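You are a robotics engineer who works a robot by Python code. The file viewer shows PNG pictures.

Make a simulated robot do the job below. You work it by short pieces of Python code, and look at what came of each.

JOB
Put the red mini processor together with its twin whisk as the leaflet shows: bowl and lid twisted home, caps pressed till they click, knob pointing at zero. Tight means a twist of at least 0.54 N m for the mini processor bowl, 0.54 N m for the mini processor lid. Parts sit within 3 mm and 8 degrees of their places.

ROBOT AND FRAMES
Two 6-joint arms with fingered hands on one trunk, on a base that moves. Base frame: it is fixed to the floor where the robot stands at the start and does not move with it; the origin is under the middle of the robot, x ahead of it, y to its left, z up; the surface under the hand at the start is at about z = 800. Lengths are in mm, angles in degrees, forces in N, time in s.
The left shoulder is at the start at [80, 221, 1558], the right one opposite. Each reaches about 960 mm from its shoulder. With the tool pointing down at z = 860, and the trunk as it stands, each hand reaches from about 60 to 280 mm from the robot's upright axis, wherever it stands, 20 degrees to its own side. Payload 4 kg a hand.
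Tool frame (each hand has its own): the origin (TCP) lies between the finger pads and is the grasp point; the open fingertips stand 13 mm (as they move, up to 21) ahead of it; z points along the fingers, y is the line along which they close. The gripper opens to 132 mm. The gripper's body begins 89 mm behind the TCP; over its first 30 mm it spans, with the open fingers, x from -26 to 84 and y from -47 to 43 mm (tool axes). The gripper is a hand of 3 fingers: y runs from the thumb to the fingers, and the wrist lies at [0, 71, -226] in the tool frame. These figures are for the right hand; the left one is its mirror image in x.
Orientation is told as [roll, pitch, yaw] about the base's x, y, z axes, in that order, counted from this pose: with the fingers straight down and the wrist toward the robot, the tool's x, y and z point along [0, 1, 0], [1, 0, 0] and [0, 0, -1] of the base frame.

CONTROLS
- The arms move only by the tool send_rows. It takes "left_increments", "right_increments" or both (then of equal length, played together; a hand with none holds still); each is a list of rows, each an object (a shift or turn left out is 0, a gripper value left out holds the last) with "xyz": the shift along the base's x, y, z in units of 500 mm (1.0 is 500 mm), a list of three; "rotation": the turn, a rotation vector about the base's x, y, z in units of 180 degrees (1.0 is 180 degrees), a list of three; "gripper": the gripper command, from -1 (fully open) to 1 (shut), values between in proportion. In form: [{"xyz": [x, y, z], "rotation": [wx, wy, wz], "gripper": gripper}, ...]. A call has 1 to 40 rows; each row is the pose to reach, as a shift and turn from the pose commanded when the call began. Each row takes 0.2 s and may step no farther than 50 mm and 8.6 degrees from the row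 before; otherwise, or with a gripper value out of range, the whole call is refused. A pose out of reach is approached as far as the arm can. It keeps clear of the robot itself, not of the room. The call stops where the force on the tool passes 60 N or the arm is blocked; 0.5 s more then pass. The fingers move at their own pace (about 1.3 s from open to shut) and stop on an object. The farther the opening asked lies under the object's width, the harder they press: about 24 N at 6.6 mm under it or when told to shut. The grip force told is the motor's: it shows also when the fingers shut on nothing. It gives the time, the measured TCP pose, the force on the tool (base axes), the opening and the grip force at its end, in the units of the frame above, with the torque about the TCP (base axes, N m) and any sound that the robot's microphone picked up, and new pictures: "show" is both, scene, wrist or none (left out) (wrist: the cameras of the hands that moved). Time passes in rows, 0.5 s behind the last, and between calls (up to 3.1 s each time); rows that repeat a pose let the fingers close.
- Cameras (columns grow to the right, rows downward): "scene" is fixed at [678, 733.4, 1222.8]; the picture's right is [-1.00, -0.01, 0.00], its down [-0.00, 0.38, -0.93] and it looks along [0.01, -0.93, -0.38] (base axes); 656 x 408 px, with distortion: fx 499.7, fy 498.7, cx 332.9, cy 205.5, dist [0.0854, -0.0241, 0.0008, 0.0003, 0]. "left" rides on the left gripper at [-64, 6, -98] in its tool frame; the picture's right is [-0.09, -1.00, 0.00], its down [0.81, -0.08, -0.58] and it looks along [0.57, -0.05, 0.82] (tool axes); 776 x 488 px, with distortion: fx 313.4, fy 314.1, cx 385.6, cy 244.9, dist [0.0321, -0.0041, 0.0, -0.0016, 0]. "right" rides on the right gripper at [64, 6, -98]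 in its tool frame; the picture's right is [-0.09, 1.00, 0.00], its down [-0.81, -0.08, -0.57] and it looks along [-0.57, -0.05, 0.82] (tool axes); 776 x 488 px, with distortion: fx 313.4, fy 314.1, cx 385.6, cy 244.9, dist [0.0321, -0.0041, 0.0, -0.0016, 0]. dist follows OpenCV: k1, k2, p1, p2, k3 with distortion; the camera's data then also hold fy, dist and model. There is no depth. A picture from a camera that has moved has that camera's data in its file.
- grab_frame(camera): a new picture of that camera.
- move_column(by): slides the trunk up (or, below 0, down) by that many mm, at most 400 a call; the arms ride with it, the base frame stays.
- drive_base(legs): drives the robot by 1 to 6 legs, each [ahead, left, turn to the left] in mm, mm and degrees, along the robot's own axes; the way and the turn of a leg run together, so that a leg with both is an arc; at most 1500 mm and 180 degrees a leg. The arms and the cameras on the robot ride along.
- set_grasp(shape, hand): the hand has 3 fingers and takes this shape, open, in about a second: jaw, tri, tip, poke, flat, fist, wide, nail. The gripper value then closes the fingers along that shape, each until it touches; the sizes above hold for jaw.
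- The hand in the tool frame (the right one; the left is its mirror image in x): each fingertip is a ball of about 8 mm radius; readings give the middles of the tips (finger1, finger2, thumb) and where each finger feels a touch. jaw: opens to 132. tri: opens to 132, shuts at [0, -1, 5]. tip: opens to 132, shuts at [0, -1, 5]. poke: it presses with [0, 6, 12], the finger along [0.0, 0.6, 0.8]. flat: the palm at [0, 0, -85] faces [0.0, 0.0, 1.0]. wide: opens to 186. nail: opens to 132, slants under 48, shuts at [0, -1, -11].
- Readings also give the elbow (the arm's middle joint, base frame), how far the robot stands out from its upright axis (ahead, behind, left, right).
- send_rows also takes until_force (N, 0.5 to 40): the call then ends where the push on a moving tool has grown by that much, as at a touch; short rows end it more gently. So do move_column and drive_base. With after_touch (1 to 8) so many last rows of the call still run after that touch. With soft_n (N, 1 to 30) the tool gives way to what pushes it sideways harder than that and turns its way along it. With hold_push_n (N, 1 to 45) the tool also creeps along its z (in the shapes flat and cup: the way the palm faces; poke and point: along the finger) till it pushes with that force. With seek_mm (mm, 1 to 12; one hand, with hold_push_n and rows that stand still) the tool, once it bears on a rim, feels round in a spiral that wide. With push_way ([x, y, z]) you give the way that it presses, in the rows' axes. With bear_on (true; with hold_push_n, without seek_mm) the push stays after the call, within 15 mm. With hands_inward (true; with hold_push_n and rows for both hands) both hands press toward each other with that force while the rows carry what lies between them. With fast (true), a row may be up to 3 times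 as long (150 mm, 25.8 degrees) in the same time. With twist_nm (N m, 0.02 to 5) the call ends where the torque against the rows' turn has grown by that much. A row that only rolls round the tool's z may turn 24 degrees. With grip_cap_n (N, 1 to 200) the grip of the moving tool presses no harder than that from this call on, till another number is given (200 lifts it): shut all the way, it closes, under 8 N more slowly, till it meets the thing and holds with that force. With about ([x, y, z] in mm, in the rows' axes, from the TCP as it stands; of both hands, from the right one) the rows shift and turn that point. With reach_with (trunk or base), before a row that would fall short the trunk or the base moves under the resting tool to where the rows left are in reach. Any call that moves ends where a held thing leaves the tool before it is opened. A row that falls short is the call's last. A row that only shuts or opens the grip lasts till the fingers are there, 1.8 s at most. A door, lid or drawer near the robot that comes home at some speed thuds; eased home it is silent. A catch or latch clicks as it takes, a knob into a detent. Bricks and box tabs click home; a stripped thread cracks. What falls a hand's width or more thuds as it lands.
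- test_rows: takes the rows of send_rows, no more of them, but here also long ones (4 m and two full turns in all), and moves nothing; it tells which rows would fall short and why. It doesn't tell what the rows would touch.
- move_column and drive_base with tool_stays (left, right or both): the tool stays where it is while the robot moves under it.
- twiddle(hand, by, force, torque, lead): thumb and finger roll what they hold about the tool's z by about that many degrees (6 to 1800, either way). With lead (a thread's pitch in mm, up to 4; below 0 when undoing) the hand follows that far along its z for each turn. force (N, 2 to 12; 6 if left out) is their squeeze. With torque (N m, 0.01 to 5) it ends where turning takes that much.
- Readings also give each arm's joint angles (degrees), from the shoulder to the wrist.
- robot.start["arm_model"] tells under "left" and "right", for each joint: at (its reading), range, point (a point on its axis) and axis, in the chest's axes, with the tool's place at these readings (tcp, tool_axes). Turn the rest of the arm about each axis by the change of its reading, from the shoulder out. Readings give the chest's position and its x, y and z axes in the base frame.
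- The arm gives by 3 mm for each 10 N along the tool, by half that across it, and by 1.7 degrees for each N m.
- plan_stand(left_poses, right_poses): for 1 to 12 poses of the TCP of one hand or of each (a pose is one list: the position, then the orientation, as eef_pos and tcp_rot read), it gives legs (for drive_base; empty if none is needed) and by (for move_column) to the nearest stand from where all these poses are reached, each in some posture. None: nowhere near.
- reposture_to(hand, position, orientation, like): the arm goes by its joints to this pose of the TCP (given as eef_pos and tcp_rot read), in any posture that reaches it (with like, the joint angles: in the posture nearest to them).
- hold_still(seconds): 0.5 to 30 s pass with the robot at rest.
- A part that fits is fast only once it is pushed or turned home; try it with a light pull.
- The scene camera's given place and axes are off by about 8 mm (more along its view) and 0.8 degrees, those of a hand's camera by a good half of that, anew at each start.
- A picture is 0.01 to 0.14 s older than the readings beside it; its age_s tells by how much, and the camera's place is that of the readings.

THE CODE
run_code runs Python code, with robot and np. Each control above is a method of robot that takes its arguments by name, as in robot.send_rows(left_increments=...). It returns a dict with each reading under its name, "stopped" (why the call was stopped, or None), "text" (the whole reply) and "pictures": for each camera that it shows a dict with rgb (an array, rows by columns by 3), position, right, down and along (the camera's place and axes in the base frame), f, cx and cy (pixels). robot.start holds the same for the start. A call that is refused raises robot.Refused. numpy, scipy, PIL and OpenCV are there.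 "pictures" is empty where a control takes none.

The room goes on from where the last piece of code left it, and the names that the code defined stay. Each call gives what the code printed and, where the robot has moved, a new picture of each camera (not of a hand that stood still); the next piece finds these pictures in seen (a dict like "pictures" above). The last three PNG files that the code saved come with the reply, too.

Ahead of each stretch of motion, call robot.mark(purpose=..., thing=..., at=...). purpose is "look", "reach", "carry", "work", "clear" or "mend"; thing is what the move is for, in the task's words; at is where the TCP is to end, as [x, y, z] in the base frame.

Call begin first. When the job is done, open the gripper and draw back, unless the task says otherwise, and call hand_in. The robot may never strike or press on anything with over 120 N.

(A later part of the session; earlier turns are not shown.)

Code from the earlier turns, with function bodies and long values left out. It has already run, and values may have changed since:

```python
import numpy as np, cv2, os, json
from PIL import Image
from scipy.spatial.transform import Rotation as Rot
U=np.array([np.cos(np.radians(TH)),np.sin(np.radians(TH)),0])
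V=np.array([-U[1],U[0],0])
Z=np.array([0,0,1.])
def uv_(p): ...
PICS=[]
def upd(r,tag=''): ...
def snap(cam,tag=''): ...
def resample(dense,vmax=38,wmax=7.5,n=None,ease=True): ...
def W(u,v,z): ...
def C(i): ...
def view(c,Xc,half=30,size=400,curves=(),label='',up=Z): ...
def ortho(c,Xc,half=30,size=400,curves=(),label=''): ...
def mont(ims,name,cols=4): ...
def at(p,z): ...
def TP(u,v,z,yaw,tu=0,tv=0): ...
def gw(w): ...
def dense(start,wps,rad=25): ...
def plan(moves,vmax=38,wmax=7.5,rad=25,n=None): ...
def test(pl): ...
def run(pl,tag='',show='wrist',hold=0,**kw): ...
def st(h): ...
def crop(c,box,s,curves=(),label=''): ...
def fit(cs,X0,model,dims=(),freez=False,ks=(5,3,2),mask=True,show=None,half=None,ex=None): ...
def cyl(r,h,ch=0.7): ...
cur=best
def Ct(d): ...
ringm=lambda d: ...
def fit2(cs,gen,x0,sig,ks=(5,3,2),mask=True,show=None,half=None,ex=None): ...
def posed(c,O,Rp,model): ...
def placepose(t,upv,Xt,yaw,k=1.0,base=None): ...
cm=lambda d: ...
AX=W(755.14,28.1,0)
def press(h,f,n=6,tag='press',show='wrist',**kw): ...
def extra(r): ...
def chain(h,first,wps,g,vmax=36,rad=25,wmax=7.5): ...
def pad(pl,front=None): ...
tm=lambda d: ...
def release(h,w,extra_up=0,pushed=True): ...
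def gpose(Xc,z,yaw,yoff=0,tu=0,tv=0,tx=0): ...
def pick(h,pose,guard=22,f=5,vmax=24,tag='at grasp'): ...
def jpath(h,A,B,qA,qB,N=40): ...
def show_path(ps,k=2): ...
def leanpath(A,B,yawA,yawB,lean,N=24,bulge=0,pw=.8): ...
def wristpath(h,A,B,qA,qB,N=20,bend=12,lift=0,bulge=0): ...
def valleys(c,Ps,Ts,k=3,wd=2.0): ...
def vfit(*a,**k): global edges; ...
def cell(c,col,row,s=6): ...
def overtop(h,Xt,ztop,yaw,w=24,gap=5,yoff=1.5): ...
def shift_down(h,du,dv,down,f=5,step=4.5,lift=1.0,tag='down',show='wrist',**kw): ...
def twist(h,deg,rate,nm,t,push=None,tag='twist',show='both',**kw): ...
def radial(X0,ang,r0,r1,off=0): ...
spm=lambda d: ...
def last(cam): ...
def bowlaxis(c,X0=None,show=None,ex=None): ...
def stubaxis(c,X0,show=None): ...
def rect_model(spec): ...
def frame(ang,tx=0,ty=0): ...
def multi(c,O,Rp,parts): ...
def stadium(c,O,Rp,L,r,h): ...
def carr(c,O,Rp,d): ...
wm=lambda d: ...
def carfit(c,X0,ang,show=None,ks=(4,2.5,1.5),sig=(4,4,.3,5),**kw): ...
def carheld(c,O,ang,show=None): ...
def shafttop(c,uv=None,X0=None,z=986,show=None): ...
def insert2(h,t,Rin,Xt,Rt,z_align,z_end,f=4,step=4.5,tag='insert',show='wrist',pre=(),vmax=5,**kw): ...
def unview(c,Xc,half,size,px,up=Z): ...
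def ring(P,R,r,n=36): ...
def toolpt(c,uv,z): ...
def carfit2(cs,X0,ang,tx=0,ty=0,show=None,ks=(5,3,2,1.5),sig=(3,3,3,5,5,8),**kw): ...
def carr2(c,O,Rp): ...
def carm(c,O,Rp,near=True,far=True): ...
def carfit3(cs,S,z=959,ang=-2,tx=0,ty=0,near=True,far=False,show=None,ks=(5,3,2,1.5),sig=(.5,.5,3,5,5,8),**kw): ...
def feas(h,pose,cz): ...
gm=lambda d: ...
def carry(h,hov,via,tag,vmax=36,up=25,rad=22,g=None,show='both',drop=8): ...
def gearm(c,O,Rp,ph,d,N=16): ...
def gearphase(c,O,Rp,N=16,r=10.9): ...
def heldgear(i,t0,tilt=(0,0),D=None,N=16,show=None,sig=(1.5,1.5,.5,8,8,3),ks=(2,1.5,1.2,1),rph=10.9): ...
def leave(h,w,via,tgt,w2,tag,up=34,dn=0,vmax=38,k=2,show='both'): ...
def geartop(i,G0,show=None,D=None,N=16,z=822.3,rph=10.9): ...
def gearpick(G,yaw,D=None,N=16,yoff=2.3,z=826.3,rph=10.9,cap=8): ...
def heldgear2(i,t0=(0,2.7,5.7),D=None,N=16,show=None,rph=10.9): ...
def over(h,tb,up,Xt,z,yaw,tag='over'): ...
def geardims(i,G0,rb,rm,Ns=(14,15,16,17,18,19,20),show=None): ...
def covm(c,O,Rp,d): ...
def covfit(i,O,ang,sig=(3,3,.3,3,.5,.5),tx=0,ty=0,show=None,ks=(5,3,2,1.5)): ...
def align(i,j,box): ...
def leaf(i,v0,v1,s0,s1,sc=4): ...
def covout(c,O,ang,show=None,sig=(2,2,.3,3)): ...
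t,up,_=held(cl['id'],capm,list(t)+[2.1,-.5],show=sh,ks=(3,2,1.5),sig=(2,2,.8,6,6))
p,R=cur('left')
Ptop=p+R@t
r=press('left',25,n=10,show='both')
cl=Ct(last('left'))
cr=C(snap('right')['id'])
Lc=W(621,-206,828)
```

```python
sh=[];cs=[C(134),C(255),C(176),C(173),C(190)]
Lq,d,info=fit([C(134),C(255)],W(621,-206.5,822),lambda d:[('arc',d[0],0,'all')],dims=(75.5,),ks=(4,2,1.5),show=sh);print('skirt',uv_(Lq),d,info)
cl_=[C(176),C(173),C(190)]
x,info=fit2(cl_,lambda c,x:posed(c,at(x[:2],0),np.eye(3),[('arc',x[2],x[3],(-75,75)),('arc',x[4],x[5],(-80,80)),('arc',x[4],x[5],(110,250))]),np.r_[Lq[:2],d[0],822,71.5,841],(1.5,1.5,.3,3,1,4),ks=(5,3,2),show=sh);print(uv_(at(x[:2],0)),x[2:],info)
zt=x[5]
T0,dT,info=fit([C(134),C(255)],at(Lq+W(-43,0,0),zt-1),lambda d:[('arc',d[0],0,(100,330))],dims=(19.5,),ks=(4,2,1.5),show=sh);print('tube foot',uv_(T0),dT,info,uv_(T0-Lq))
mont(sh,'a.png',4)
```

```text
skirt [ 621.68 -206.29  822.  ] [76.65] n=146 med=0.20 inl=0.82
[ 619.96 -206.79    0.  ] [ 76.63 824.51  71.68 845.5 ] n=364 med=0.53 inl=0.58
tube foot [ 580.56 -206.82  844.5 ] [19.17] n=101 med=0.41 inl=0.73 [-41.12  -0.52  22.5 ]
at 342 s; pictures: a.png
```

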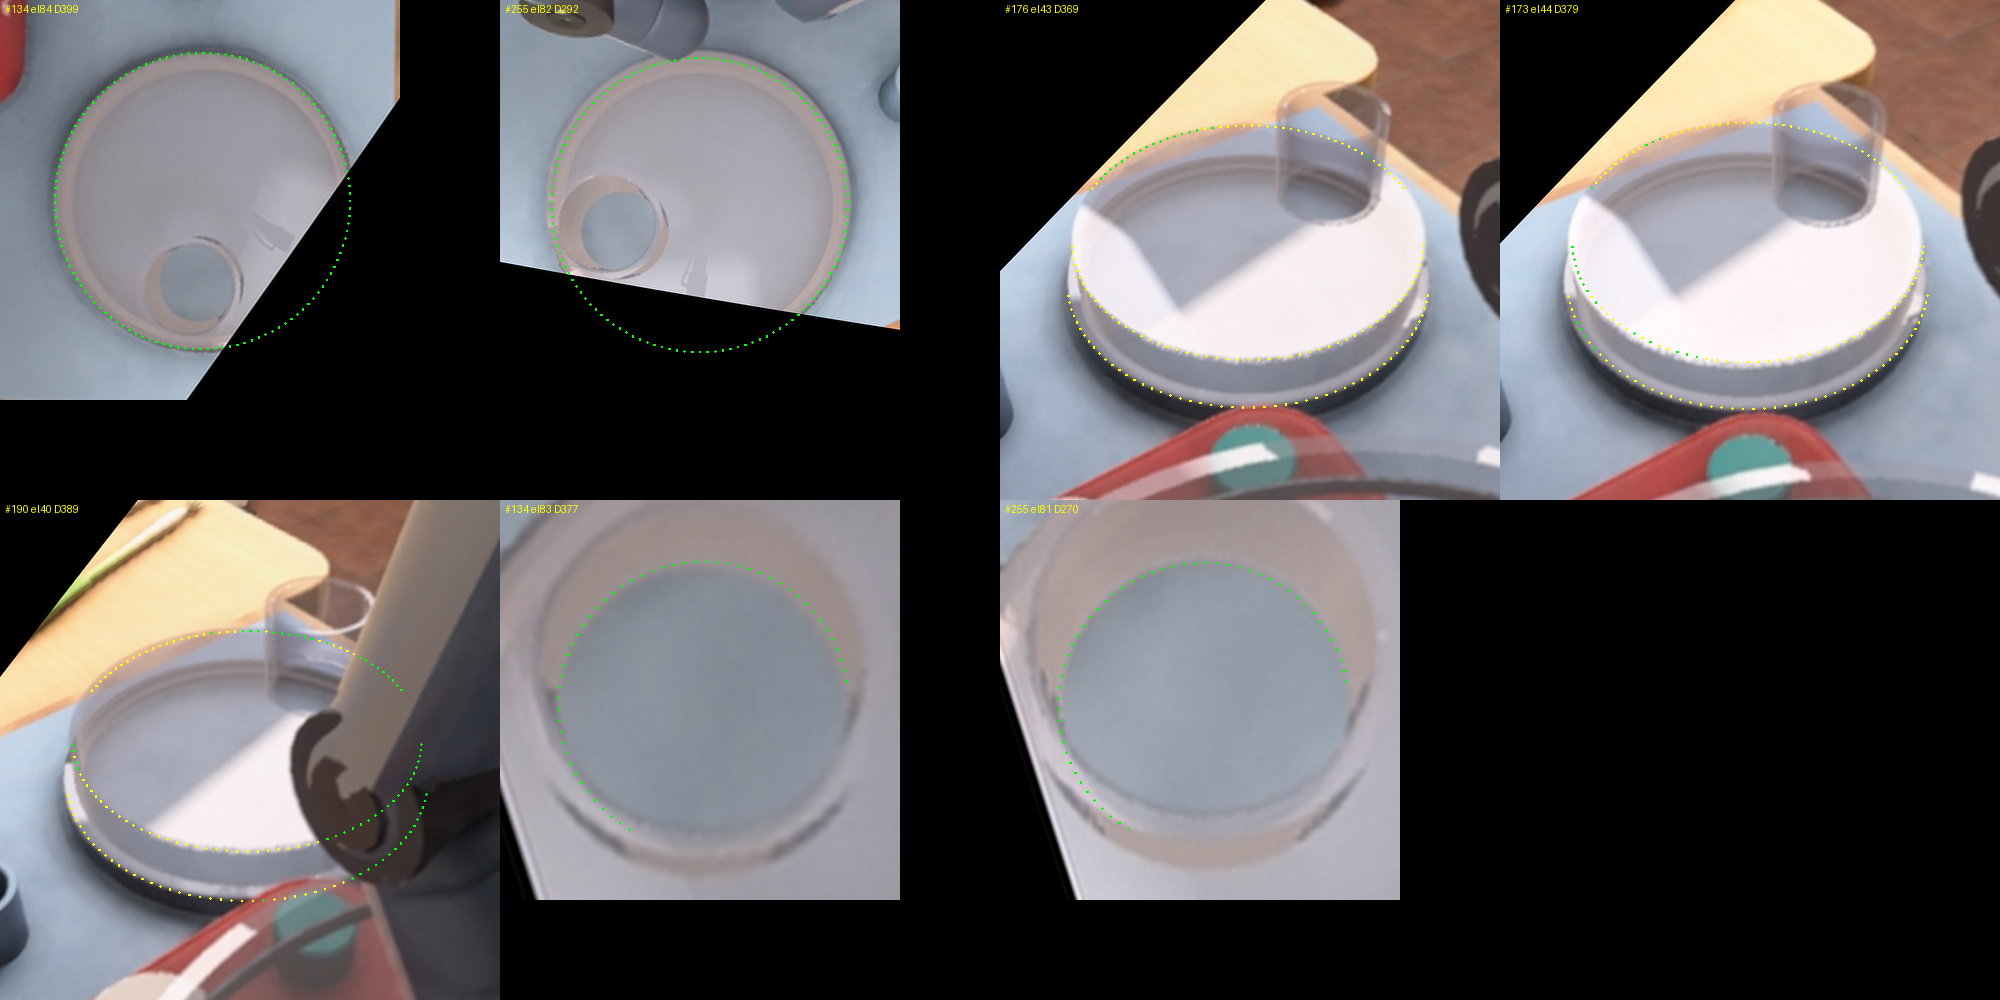

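```python
print([(d['id'],d['cam'],d.get('tag')) for d in PICS if 40<d['id']<80])
for cz in (1434,1538,1585):
    print(cz,'lid',[(y,int(feas('right',TP(621,-206.3,838,y),cz)[0])) for y in (120,150,160,165,170,175)])
    for z in (1035,1010,992):
        print('  bowl',z,[(y,int(feas('right',TP(756,28,z,y),cz)[0])) for y in (70,75,80,90,100,110,120,130,160,180)])
```

```text
[(41, 'scene', 'hover knob pin'), (42, 'left', 'hover knob pin'), (43, 'left', 'insert'), (44, 'left', 'press'), (45, 'scene', 'hover cap/bowl'), (46, 'right', 'hover cap/bowl'), (47, 'left', 'hover cap/bowl'), (48, 'right', 'at grasp'), (49, 'right', 'grip'), (50, 'right', 'hover pin'), (51, 'right', 'insert'), (52, 'right', 'press'), (53, 'right', 'over top'), (54, 'right', 'press'), (55, 'right', 'over green'), (56, 'left', 'wide'), (57, 'left', 'approach'), (58, 'left', 'at grasp'), (59, 'left', 'grip'), (60, 'scene', 'bowl hover'), (61, 'left', 'bowl hover'), (62, 'scene', 'insert'), (63, 'left', 'insert'), (64, 'right', 'bowl seated'), (65, 'scene', 'down'), (66, 'left', 'down'), (67, 'right', 'bowl seated'), (68, 'scene', 'twist'), (69, 'left', 'twist'), (70, 'scene', 'twist'), (71, 'left', 'twist'), (72, 'scene', 'lift'), (73, 'left', 'lift'), (74, 'left', 'turned'), (75, 'left', 'down'), (76, 'scene', 'twist'), (77, 'left', 'twist'), (78, 'scene', 'check'), (79, 'scene', 'hover ring/spindle')]
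1434 lid [(120, 36), (150, 22), (160, 9), (165, 2), (170, -99), (175, -99)]
  bowl 1035 [(70, -99), (75, -99), (80, -99), (90, -99), (100, -99), (110, 0), (120, 5), (130, 10), (160, 23), (180, 10)]
  bowl 1010 [(70, -99), (75, -99), (80, -99), (90, -99), (100, -99), (110, 3), (120, 8), (130, 13), (160, 27), (180, 11)]
  bowl 992 [(70, -99), (75, -99), (80, -99), (90, -99), (100, 0), (110, 5), (120, 10), (130, 15), (160, 29), (180, 11)]
1538 lid [(120, 51), (150, 30), (160, 14), (165, 5), (170, -99), (175, -99)]
  bowl 1035 [(70, -99), (75, -99), (80, -99), (90, 1), (100, 6), (110, 11), (120, 17), (130, 22), (160, 35), (180, 14)]
  bowl 1010 [(70, -99), (75, -1), (80, 0), (90, 5), (100, 9), (110, 15), (120, 20), (130, 25), (160, 37), (180, 15)]
  bowl 992 [(70, 0), (75, 1), (80, 3), (90, 7), (100, 12), (110, 17), (120, 22), (130, 28), (160, 38), (180, 16)]
1585 lid [(120, 57), (150, 36), (160, 18), (165, 7), (170, -99), (175, -99)]
  bowl 1035 [(70, 0), (75, 2), (80, 3), (90, 8), (100, 12), (110, 17), (120, 23), (130, 28), (160, 38), (180, 16)]
  bowl 1010 [(70, 5), (75, 6), (80, 8), (90, 11), (100, 16), (110, 21), (120, 26), (130, 31), (160, 41), (180, 17)]
  bowl 992 [(70, 9), (75, 10), (80, 11), (90, 14), (100, 19), (110, 23), (120, 29), (130, 34), (160, 42), (180, 18)]
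at 342 s; pictures: none, as the robot has not moved
```

```python
ims=[]
for i,j in ((69,68),(71,70),(77,76),(61,60),(66,67)):
    d=PICS[i];p_,R_=d['hp'],d['hR'];c=C(j)
    grid=[np.array([p_+R_@np.array([0,y,z]) for y in np.arange(-100,101,10)]) for z in (0,-47,-85)]
    ims.append(view(c,p_-Z*45,130,650,grid,'%d yaw%.0f'%(i,np.degrees(np.arctan2(R_[:,1]@V,R_[:,1]@U)))))
ims.append(Image.fromarray(PICS[59]['rgb']).resize((650,409)))
mont(ims,'a.png',3);print(PICS[59].get('tips'))
```

```text
[[-11.5, 78.0, 1.6], [13.0, 78.1, 3.0], [0.1, -79.1, 0.8]]
at 342 s; pictures: a.png
```

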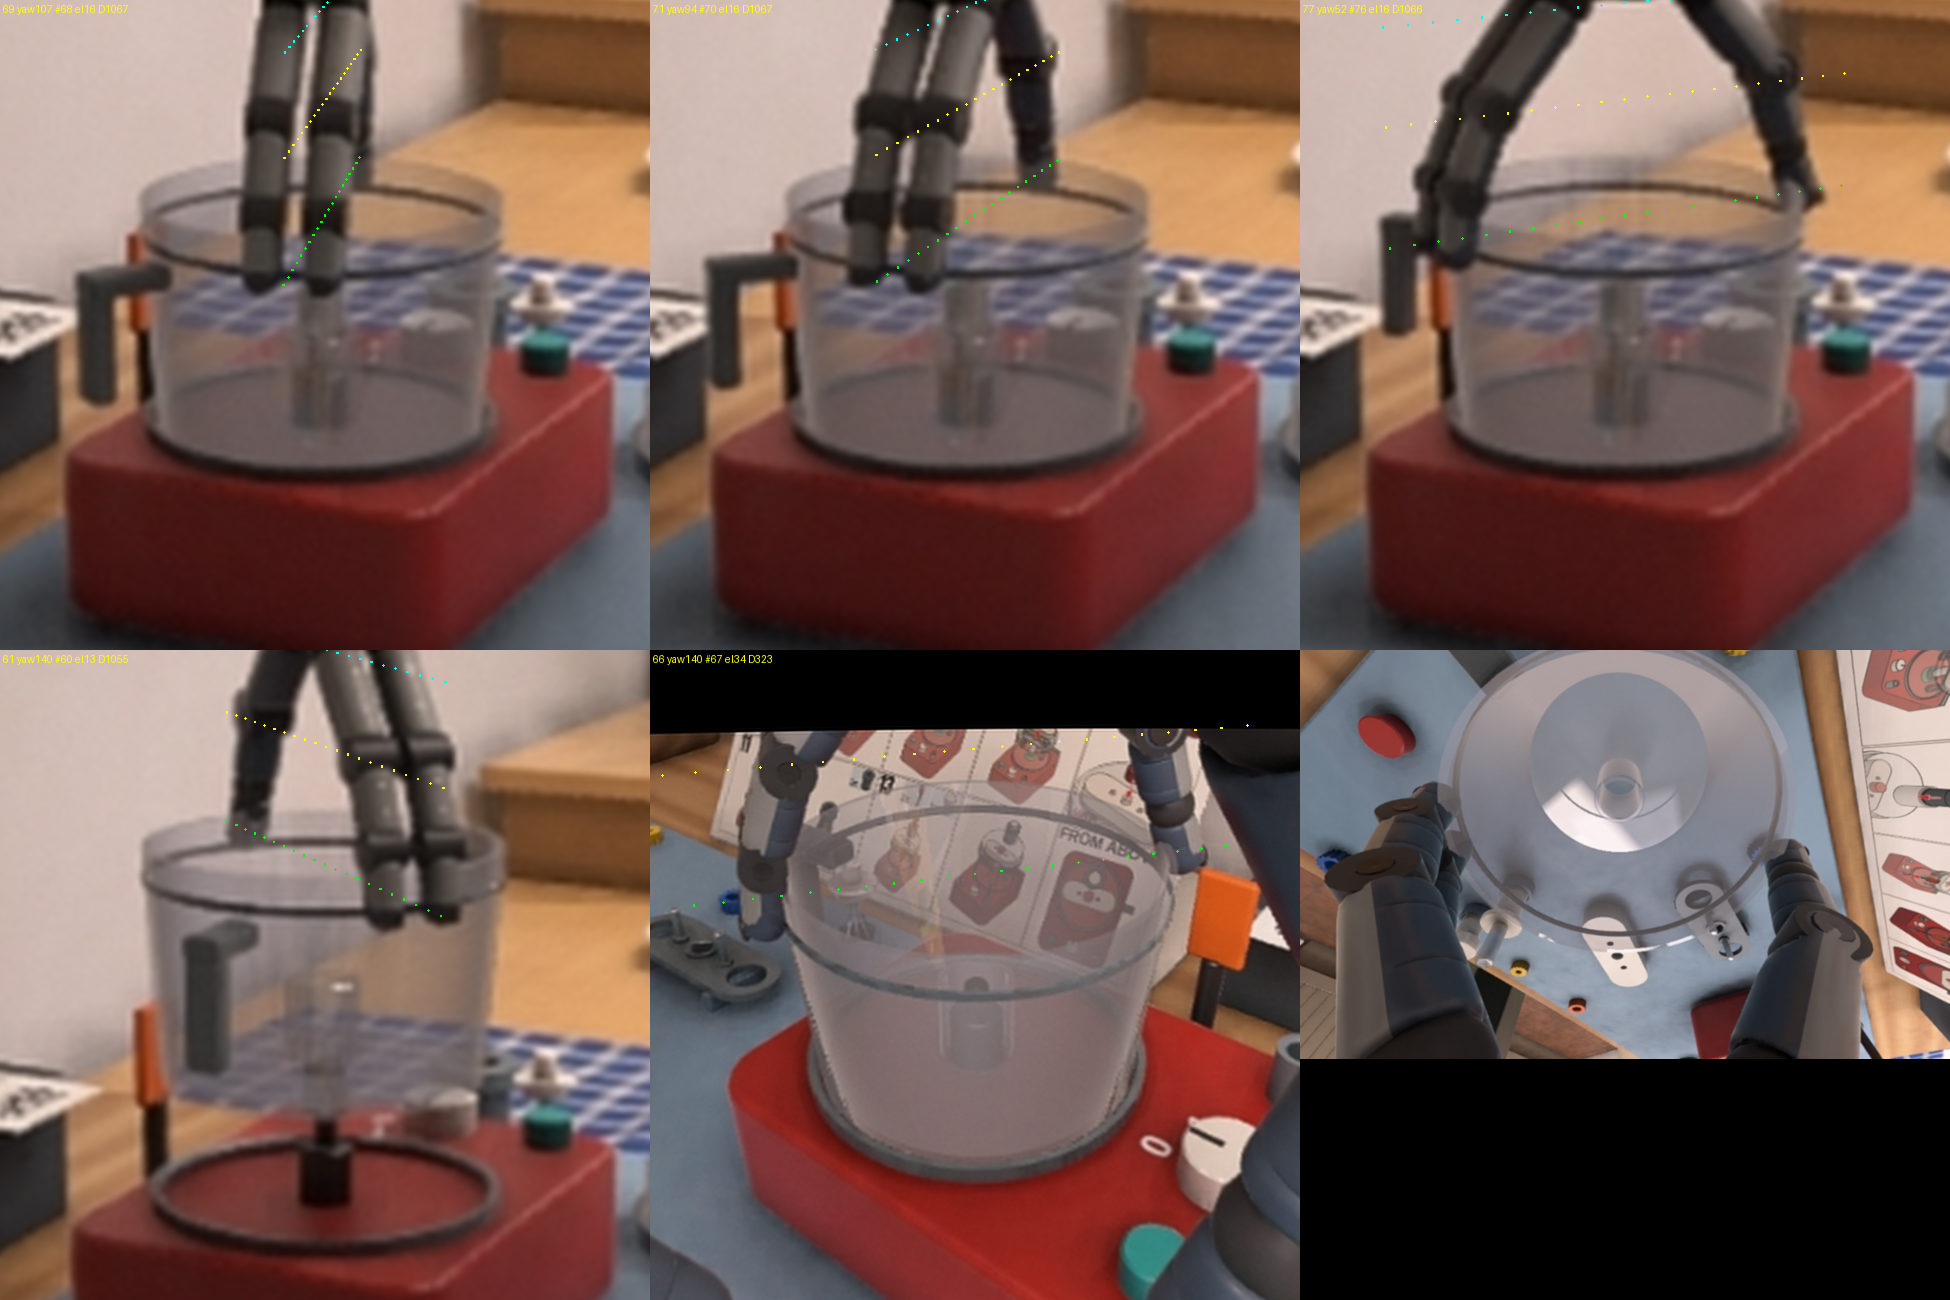

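```python
Lq=W(621.3,-206.3,0);gW=lambda w:1-w/93.
robot.mark(purpose='reach',thing='lid',at=[float(a) for a in at(Lq,839)])
r=upd(robot.set_grasp(shape='wide',hand='right'));extra(r);st('right');st('left');print(r['right_fingertips'])
p,R=cur('left')
psl,gsl=chain('left',release('left',None),[(p+Z*22,R),TP(752,150,1020,125),TP(748,250,905,163)],lambda n:[None]+[gw(40)]*(n-1),rad=20,vmax=36)
hv=gpose(Lq,885,135.7,0,tx=-.5)
psr=resample(dense(cur('right'),[hv],20),38,7.5,n=len(psl)-3)
pl=pad({'left':(psl,gsl),'right':(psr,[gW(172)]*len(psr))},front='right')
print([tuple(uv_(a).round(0)) for a,b in psl].__repr__().replace('np.float64','').replace('.0',''))
if test(pl):
    r=run(pl,'hover lid',show='both');print(r['right_fingertips'])
```

```text
right uvz [ 641.3 -188.5 1007.1] rpy [  0.   -0.1 149.9] F [-0.1  0.2  0.6] T [ 0.01 -0.    0.02] w 185.1 g 0.0 q [   0.    1.  126.  -19.  -91. -156.] cz 1434.5 t 342.4 stop: None
  left uvz [ 756.5   26.  1004.4] rpy [-0.3  0.3 92.1] F [-1.7  1.9 25.1] T [ 0.03 -0.1   0.01] w 0.0 g 12.4 q [-20.  30.  84.  37. -94. 122.] cz 1434.5 t 342.4 stop: None
[[12.9, 97.8, -7.7], [-12.0, 97.7, -7.4], [0.3, -99.7, -12.3]]
[((757), (26), (1012)), ((757), (26), (1015)), ((757), (26), (1016)), ((756), (30), (1031)), ((755), (57), (1035)), ((754), (83), (1034)), ((753), (110), (1033)), ((752), (136), (1031)), ((752), (159), (1019)), ((751), (178), (998)), ((750), (196), (977)), ((749), (215), (956)), ((749), (233), (936)), ((748), (244), (922)), ((748), (250), (916))]
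left 15 margin 7 err 0.1 qend [ -2.  11.  96.  10. -69. 165.]
right 15 margin 16 err 0.2 qend [   1.   -6.  111.  -27.  -76. -137.]
every row is in reach
  pic 256 scene hover lid
  pic 257 right hover lid
  pic 258 left hover lid
  left uvz [747.8 251.5 902.6] rpy [  0.6  -0.3 163.2] F [ 0.4 -0.4 -1. ] T [-0.   -0.01 -0.01] w 40.2 g 0.1 q [ -2.  10.  96.  11. -68. 165.] cz 1432.8 t 346.5 stop: None
  right uvz [ 622.2 -205.9  885.5] rpy [  0.   -0.8 136. ] F [-0.   0.3 -0.3] T [0.   0.02 0.02] w 172.5 g 0.0 q [   1.   -7.  112.  -27.  -76. -137.] cz 1432.8 t 346.5 stop: None
[[12.2, 93.8, -8.9], [-12.0, 93.4, -8.2], [0.1, -95.4, -8.2]]
at 347 s; pictures: scene, right, left
```

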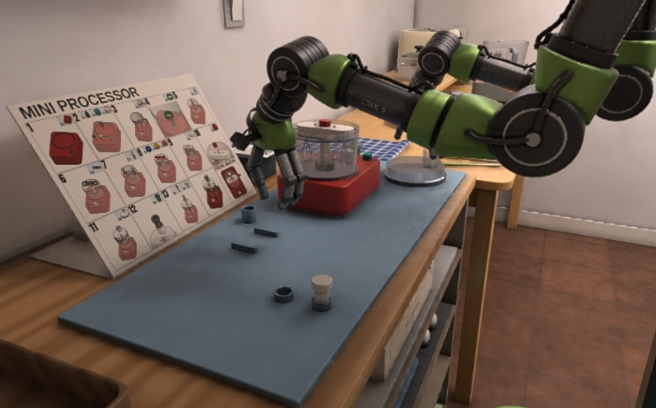

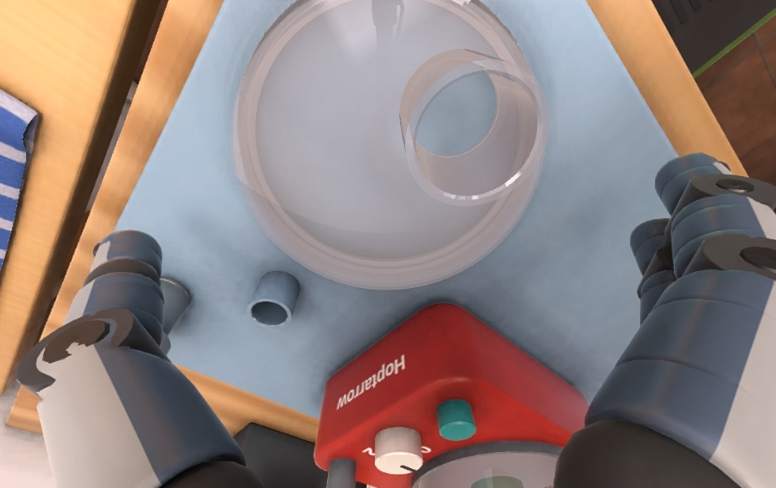

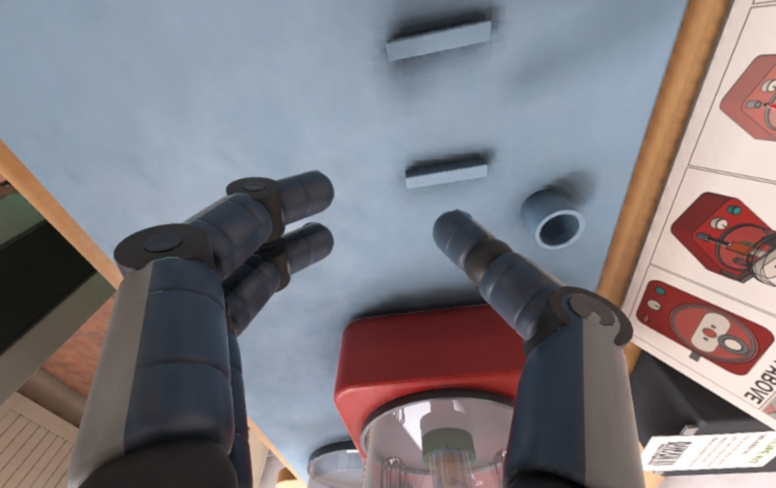

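```python
cr=Ct(257)
def lidm(c,O,Rp,d,parts='dst'):
    """O: centre of the dome's top; x axis of Rp toward the tube"""
    rd,rs,hs,e,ri,ro,ht=d;ps=[]
    if 'd' in parts: ps+=[((0,0,0),[('arc',rd,0,'all')])]
    if 's' in parts: ps+=[((0,0,-hs),[('arc',rs,0,'all')])]
    if 't' in parts: ps+=[((e,0,ht),[('arc',ri,0,'all'),('arc',ro,0,'all')]),((e,0,-3),[('arc',ri,0,'all')])]
    return multi(c,O,Rp,ps)
DL=np.array([71.6,76.3,21,41,19.2,22,40.])
O=at(Lq,845);cv=[lidm(cr,O,frame(180.7),DL,k)[0] for k in 'dst']
mont([crop(cr,(215,0,565,300),4,cv)],'a.png')
```

```text
at 347 s; pictures: a.png
```

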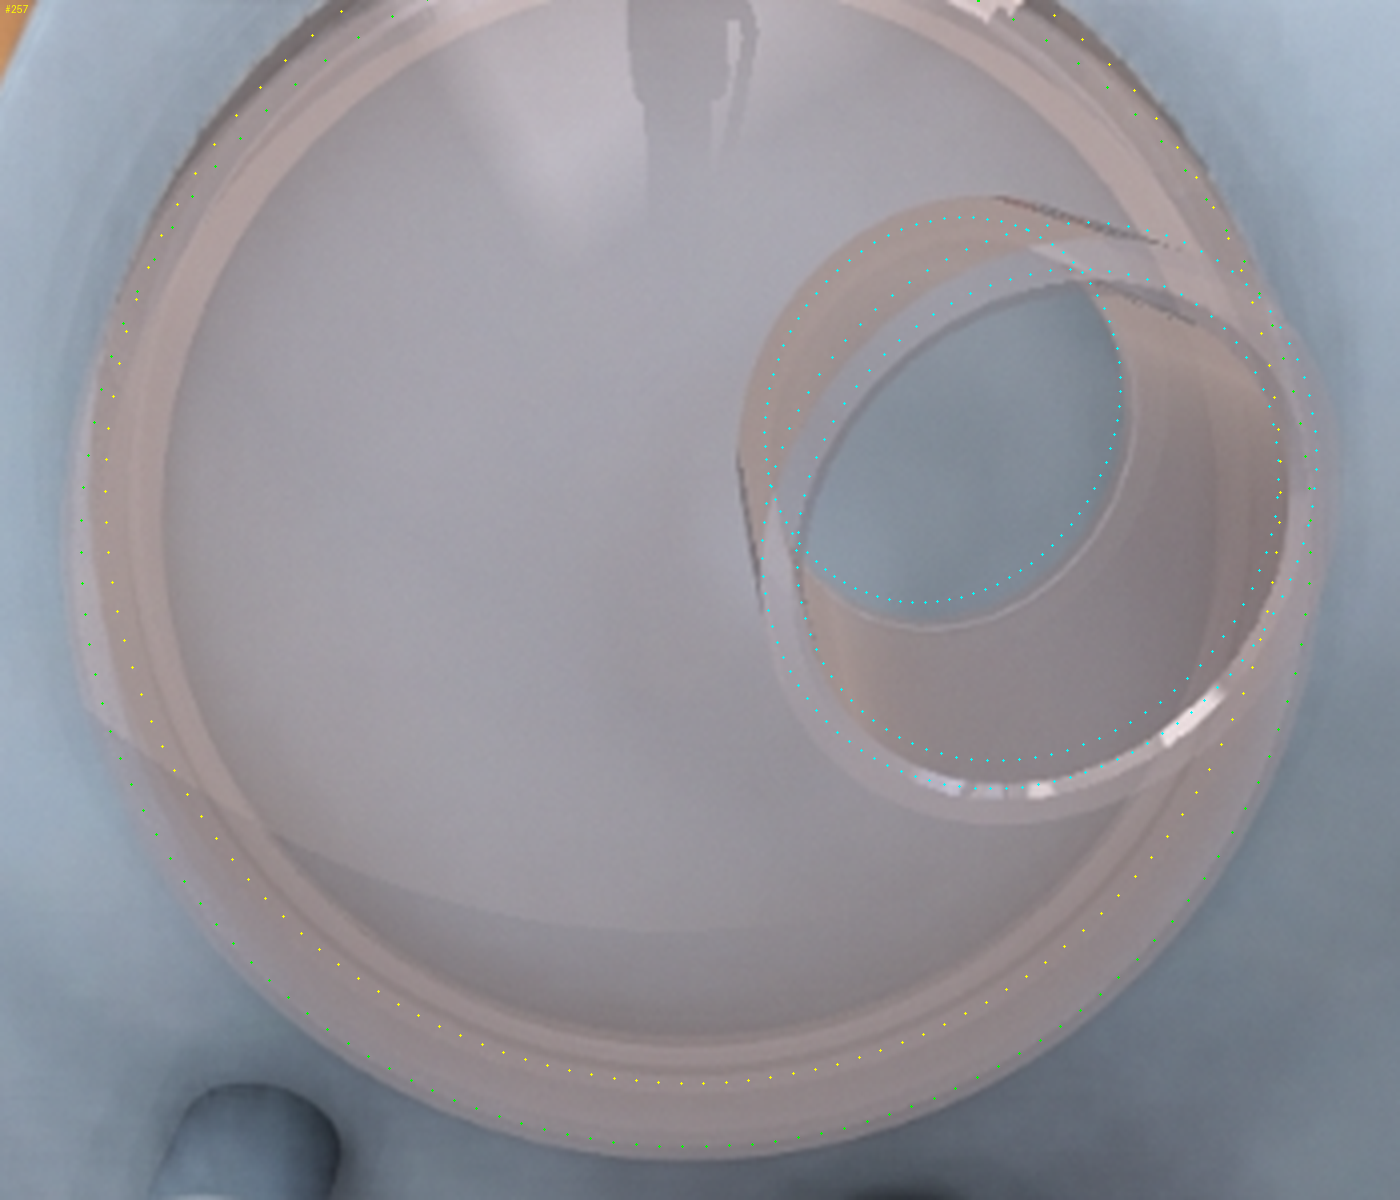

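```python
sh=[]
O,d,info=fit([cr],at(Lq,846.5),lambda d:[('arc',d[0],0,(80,280))],dims=(72,),ks=(5,3,1.5),show=sh);print(uv_(O),d,info);rd=d[0]
Oi,d,info=fit([cr],at(O,823),lambda d:[('arc',d[0],0,'all')],dims=(68.5,),ks=(5,3,1.5),show=sh);print('inner',uv_(Oi),d,info);rin=d[0]
Tt,d,info=fit([cr],at(O+W(-41,-.5,0),886),lambda d:[('arc',d[0],0,'all')],dims=(19.5,),ks=(4,2.5,1.5),show=sh);print('tube top',uv_(Tt),d,info)
Tf,d,info=fit([cr],at(O+W(-40,0,0),846.5),lambda d:[('arc',d[0],0,(140,250))],dims=(19.5,),ks=(5,2.5,1.5),show=sh);print('tube foot',uv_(Tf),d,info)
To,d,info=fit([cr],at(O+W(-41,0,0),846.5),lambda d:[('arc',d[0],0,(-60,60))],dims=(22.5,),ks=(5,2.5,1.5),show=sh);print('tube foot out',uv_(To),d,info)
for q_ in (Tt,Tf,To): e_=uv_(q_-O);print(np.hypot(*e_[:2]).round(1),np.degrees(np.arctan2(e_[1],e_[0])).round(1))
mont(sh,'a.png',3)
```

```text
[ 621.65 -206.58  846.5 ] [72.82] n=64 med=0.06 inl=0.98
inner [ 621.43 -206.75  823.  ] [69.42] n=112 med=0.13 inl=0.96
tube top [ 580.78 -205.56  886.  ] [19.74] n=77 med=0.32 inl=0.82
tube foot [ 581.07 -205.45  846.5 ] [18.84] n=25 med=0.08 inl=1.00
tube foot out [ 581.18 -205.41  846.5 ] [22.86] n=33 med=0.06 inl=1.00
40.9 178.6
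40.6 178.4
40.5 178.4
at 347 s; pictures: a.png
```

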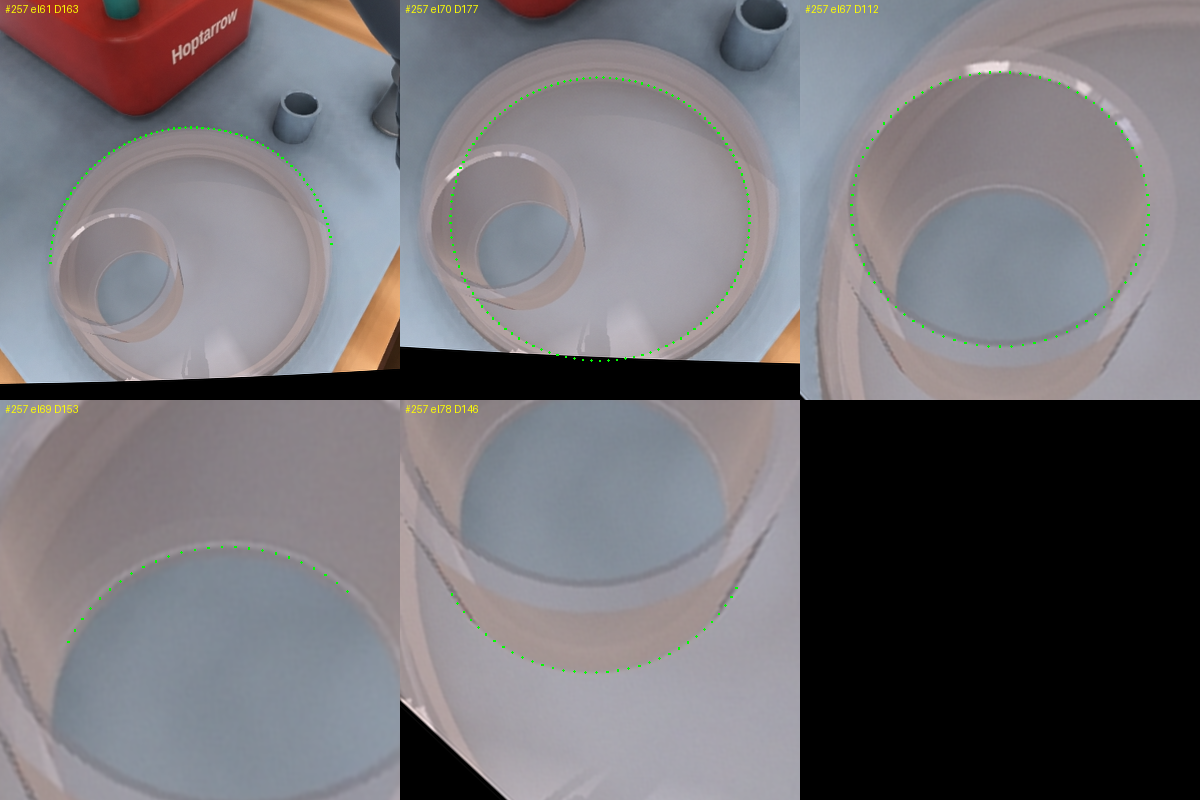

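```python
Lq=W(621.55,-206.65,0);gp=gpose(Lq,838.5,133.5,-.3,tx=-.5)
d=dense(cur('right'),[(gp[0]+Z*25,gp[1]),gp],6);ps=resample(d,5,3,ease=False);pl={'right':(ps,[gW(166)]*len(ps))}
r=run(pl,'at grasp',until_force=4,show='both');print(r['right_fingertips'],r.get('right_touch'))
DL=np.array([72.8,77,23,40.7,19.74,23,39.5])
def lidg(c,O,Rp): return multi(c,O,Rp,[((0,0,0),[('arc',72.8,0,(80,280))]),((0,0,-23.5),[('arc',69.42,0,'all')]),((40.7,0,39.5),[('arc',19.74,0,'all')]),((40.7,0,0),[('arc',18.84,0,(140,250)),('arc',22.86,0,(-60,60))])])
def lidfit(i,O,ang,tx=0,ty=0,sig=(3,3,2,3,1,1),show=None,ks=(5,3,2,1.5),tool=True):
    c=Ct(i) if tool else C(i);x,info=fit2([c],lambda c,x:lidg(c,x[:3],frame(*x[3:6])),np.r_[O,ang,tx,ty],sig,show=show,ks=ks)
    t=c['hR'].T@(x[:3]-c['hp']);Rin=c['hR'].T@frame(*x[3:6]);print('lid',uv_(x[:3]),x[3:].round(1),info,'in tool',t.round(1),'tube at',np.degrees(np.arctan2(Rin[0,0],Rin[1,0])).round(1),Rin[:,2].round(3));return x,t,Rin
sh=[];x,t,Rin=lidfit(last('right'),at(Lq,846.5),178.5,show=sh);sh.append(view(C(last('scene')),at(Lq,860),110,500));mont(sh,'a.png')
```

```text
pic 259 scene at grasp
  pic 260 right at grasp
  right uvz [ 619.5 -206.8  838.5] rpy [ -0.1  -0.4 133.4] F [-0.5 -0.   0.2] T [0.04 0.01 0.  ] w 164.1 g 0.1 q [   1.   -8.  105.  -29.  -70. -131.] cz 1432.8 t 349.0 stop: None
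[[12.2, 91.2, -5.6], [-12.2, 90.7, -6.5], [-0.5, -92.0, -7.4]] None
lid [ 621.66 -206.46  845.84] [178.1   0.1  -0.2] n=304 med=0.26 inl=0.86 in tool [-1.9 -1.2 -7.3] tube at 44.7 [-0.    0.01 -1.  ]
at 349 s; pictures: scene, right, a.png
```

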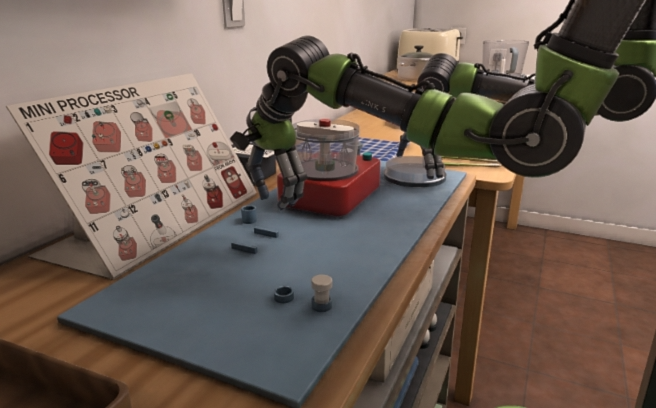

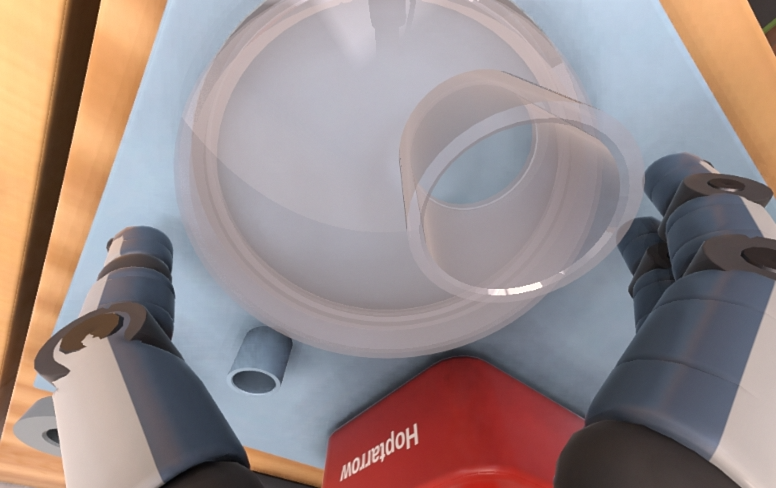

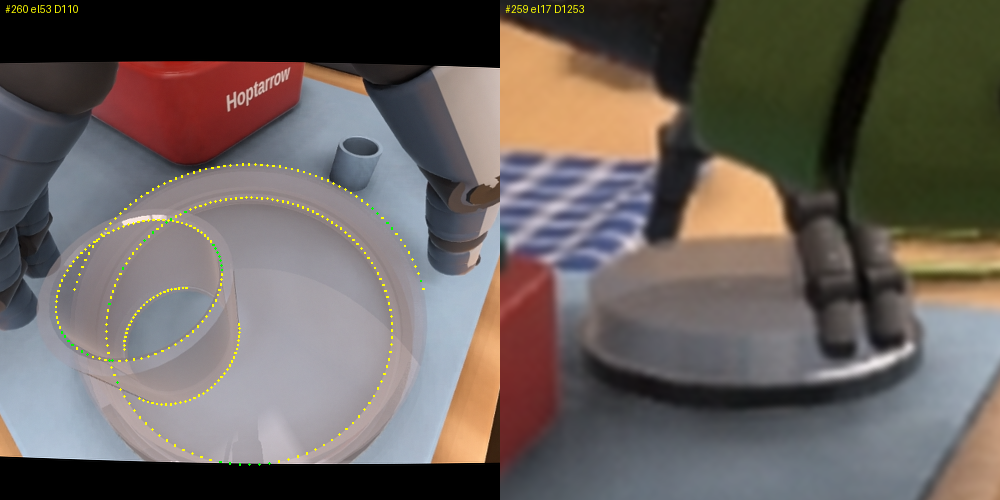

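```python
p,R=cur('right');p2=p+R@np.array([-1.6,-.7,0])
r=run({'right':([(p2,R)]*4,[None,None,1.,1.])},'grip',grip_cap_n=200);print(r['right_fingertips'],r.get('right_touch'))
sh=[];x,t,Rin=lidfit(last('right'),x[:3],x[3],show=sh,sig=(3,3,2,3,2,2));mont(sh,'a.png')
```

```text
pic 261 right grip
  >> left_mean force: [-0.16, 0.01, 0.02] | right_mean force: [-0.01, 0.07, 0.68]
  right uvz [ 621.3 -206.9  839.8] rpy [ -0.1  -0.5 133.4] F [-0.3  0.7  3.2] T [0.06 0.06 0.02] w 133.9 g 24.4 q [   1.   -7.  105.  -29.  -70. -131.] cz 1432.8 t 351.4 stop: None
[[11.5, 76.8, 1.8], [-12.0, 78.8, 2.7], [-0.3, -79.6, 0.3]] [[11.0, 72.8, 3.8], [-11.6, 72.0, 4.6], [-0.1, -72.2, -3.6]]
lid [ 621.87 -207.03  847.13] [178.2   0.1  -0.1] n=262 med=0.31 inl=0.90 in tool [-0.3 -0.4 -7.3] tube at 44.8 [-0.    0.01 -1.  ]
at 351 s; pictures: scene, right, a.png
```

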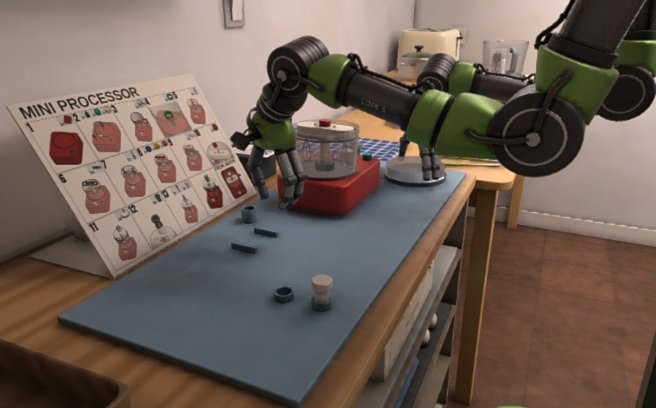

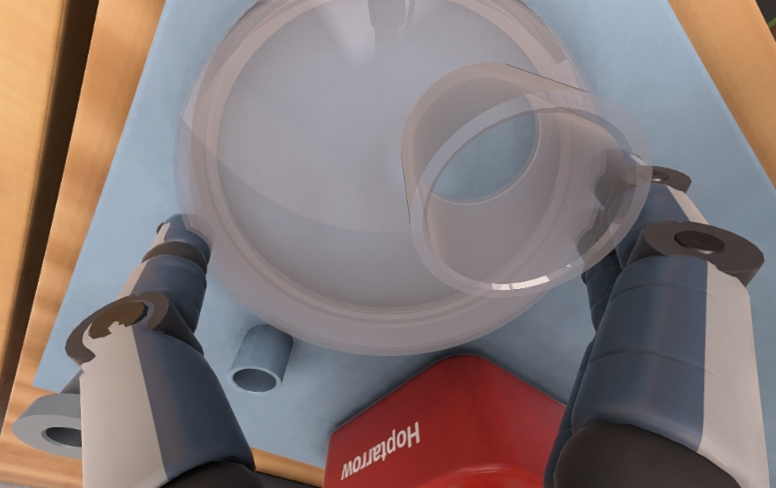

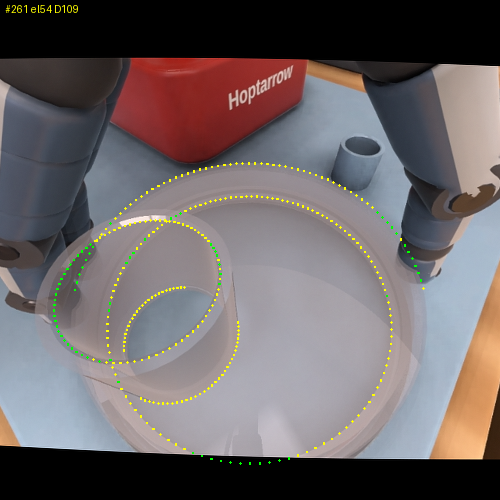

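```python
robot.mark(purpose='carry',thing='lid',at=[float(a) for a in at(AX,994)])
r=upd(robot.move_column(by=150));extra(r);st('right');st('left');print(r['right_fingertips'],r.get('right_touch'))
cr=Ct(snap('right','lid lifted')['id']);sh=[]
x,t,Rin=lidfit(cr['id'],cr['hp']+cr['hR']@t,178.2,show=sh,sig=(3,3,2,3,3,3))
cl=C(snap('left')['id']);sh.append(view(cl,at(AX,965),90,500));sh.append(view(C(snap('scene')['id']),x[:3],100,500));mont(sh,'a.png')
```

```text
right uvz [ 621.7 -207.   987.6] rpy [ -0.1  -0.4 133.3] F [-0.1  0.3 -1.6] T [ 0.01 -0.   -0.02] w 147.5 g 23.6 q [   1.   -7.  105.  -29.  -70. -131.] cz 1582.0 t 353.8 stop: None
  left uvz [ 746.4  250.9 1051.3] rpy [  0.6  -0.3 163.2] F [-0.3  0.5  0.8] T [-0.02 -0.01  0.02] w 40.2 g 0.0 q [ -2.  10.  96.  11. -68. 165.] cz 1582.0 t 353.8 stop: None
[[11.5, 76.8, 1.8], [-12.5, 76.8, 3.2], [-0.3, -79.6, 0.3]] [[10.8, 72.5, 3.5], [-11.9, 72.2, 3.6], [-0.5, -72.2, -2.9]]
  pic 262 right lid lifted
lid [ 622.22 -207.09  994.58] [178.2   0.3   0. ] n=252 med=0.29 inl=0.88 in tool [-0.3 -0.7 -7. ] tube at 44.8 [-0.    0.01 -1.  ]
  pic 263 left 
  pic 264 scene
at 354 s; pictures: scene, right, left, a.png
```

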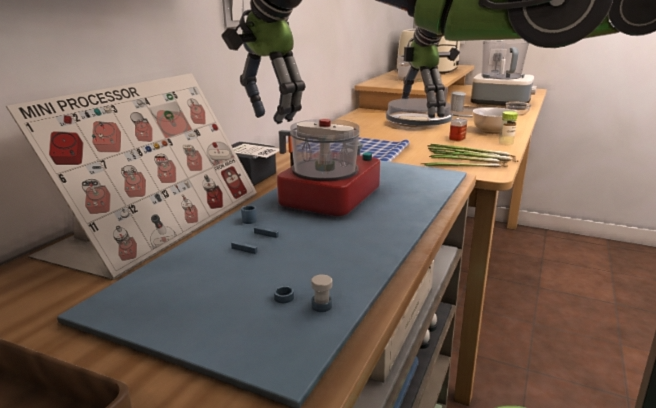

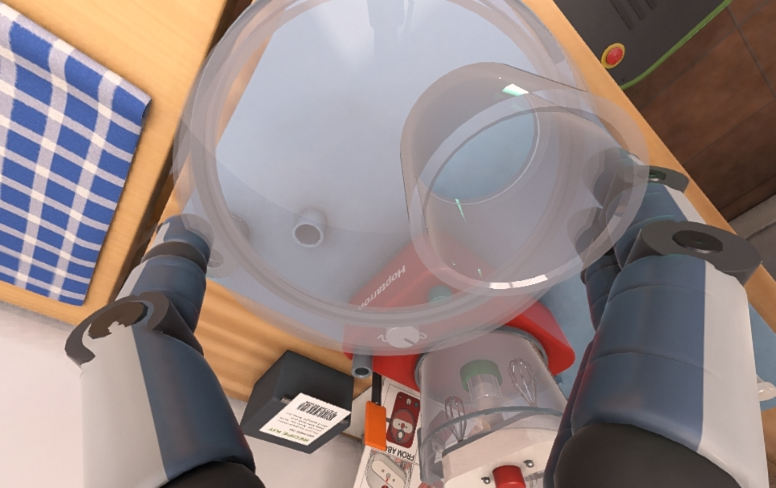

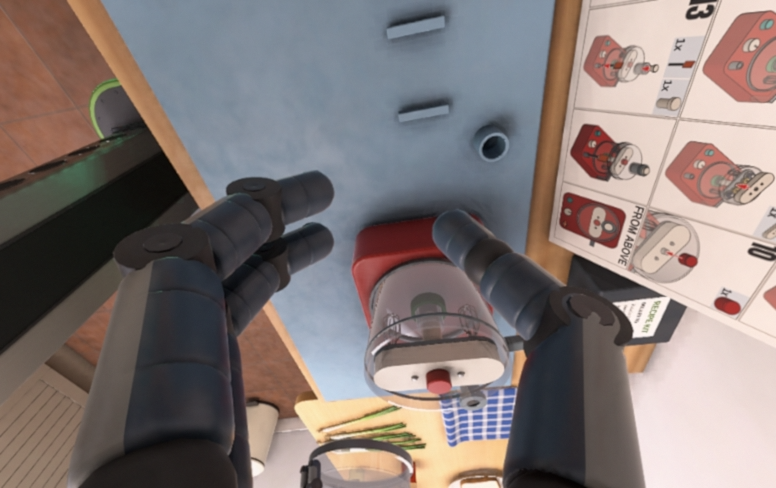

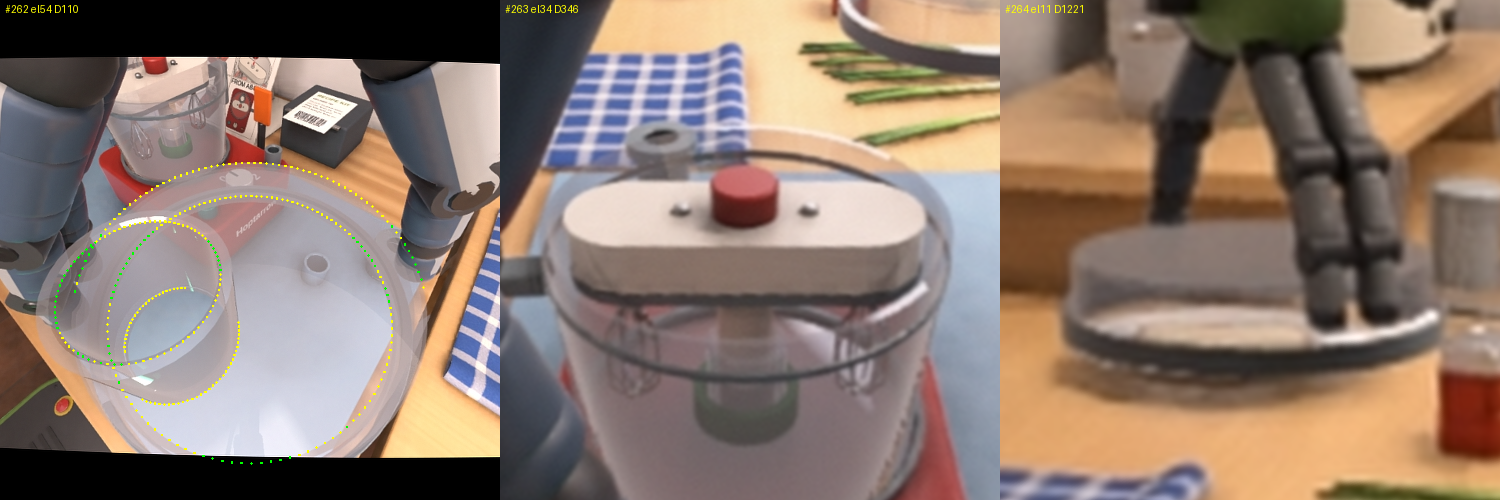

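```python
AXr=W(755.8,28,0)
Rh=frame(134.6)@Rin.T;hov=(at(AXr,1027)-Rh@t,Rh);p,R=cur('right')
wl=[TP(650,-155,1030,122),(hov[0]+W(-22,-38,13),Rot.from_euler('z',5,degrees=True).as_matrix()@Rh),(hov[0]+Z*8,Rh),hov]
pl=plan({'right':(wl,None)},vmax=30,rad=20)
for a,Ra in pl['right'][0]: q_=a+Ra@t;print(uv_(q_-Z*33.5).round(0),np.linalg.norm((q_-AXr)[:2]).round(0))
if test(pl):
    r=run(pl,'lid hover',show='both');print(r['right_fingertips'],r.get('right_touch'))
    cr=Ct(last('right'));sh=[]
    x,t,Rin=lidfit(cr['id'],cr['hp']+cr['hR']@t,134.6,show=sh,sig=(2,2,1,3,2,2),ks=(3,2,1.5))
    Kc,d,info=fit([cr],at(AXr,991.5),cyl(12,12.6),show=sh);print('cap',uv_(Kc),info)
    cl=C(snap('left')['id']);sh.append(view(cl,at(AX,985),95,500));sh.append(view(C(last('scene')),at(AX,985),100,500));mont(sh,'a.png')
```

```text
[ 628. -197.  969.] 259.0
[ 639. -177.  985.] 237.0
[ 650. -157. 1000.] 213.0
[ 664. -133. 1004.] 186.0
[ 677. -109. 1004.] 158.0
[ 691.  -85. 1005.] 130.0
[ 705.  -61. 1005.] 102.0
[ 719.  -37. 1006.] 74.0
[ 732.  -12. 1006.] 47.0
[ 745.   10. 1004.] 21.0
[ 754.   25. 1000.] 4.0
[756.  28. 994.] 0.0
right 12 margin 8 err 0.0 qend [ -26.   33.   56.  -36. -105.  -69.]
every row is in reach
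  pic 265 scene lid hover
  pic 266 right lid hover
  right uvz [ 755.    29.2 1020. ] rpy [-0.1 -0.6 89.9] F [-0.3 -0.  -0.9] T [ 0.01 -0.02  0.  ] w 147.9 g 23.9 q [ -26.   32.   59.  -37. -107.  -70.] cz 1582.8 t 356.8 stop: None
[[11.3, 76.3, 3.7], [-12.1, 75.2, 3.1], [0.1, -80.7, 0.2]] [[10.7, 70.8, 4.9], [-12.7, 70.5, 4.2], [0.2, -72.9, -3.0]]
lid [ 755.28   27.99 1026.62] [134.7   0.1   0.3] n=242 med=0.29 inl=0.83 in tool [-0.3 -1.2 -6.6] tube at 44.8 [ 0.    0.02 -1.  ]
cap [755.07  27.95 991.5 ] n=54 med=0.24 inl=0.83
  pic 267 left
at 357 s; pictures: scene, right, a.png
```

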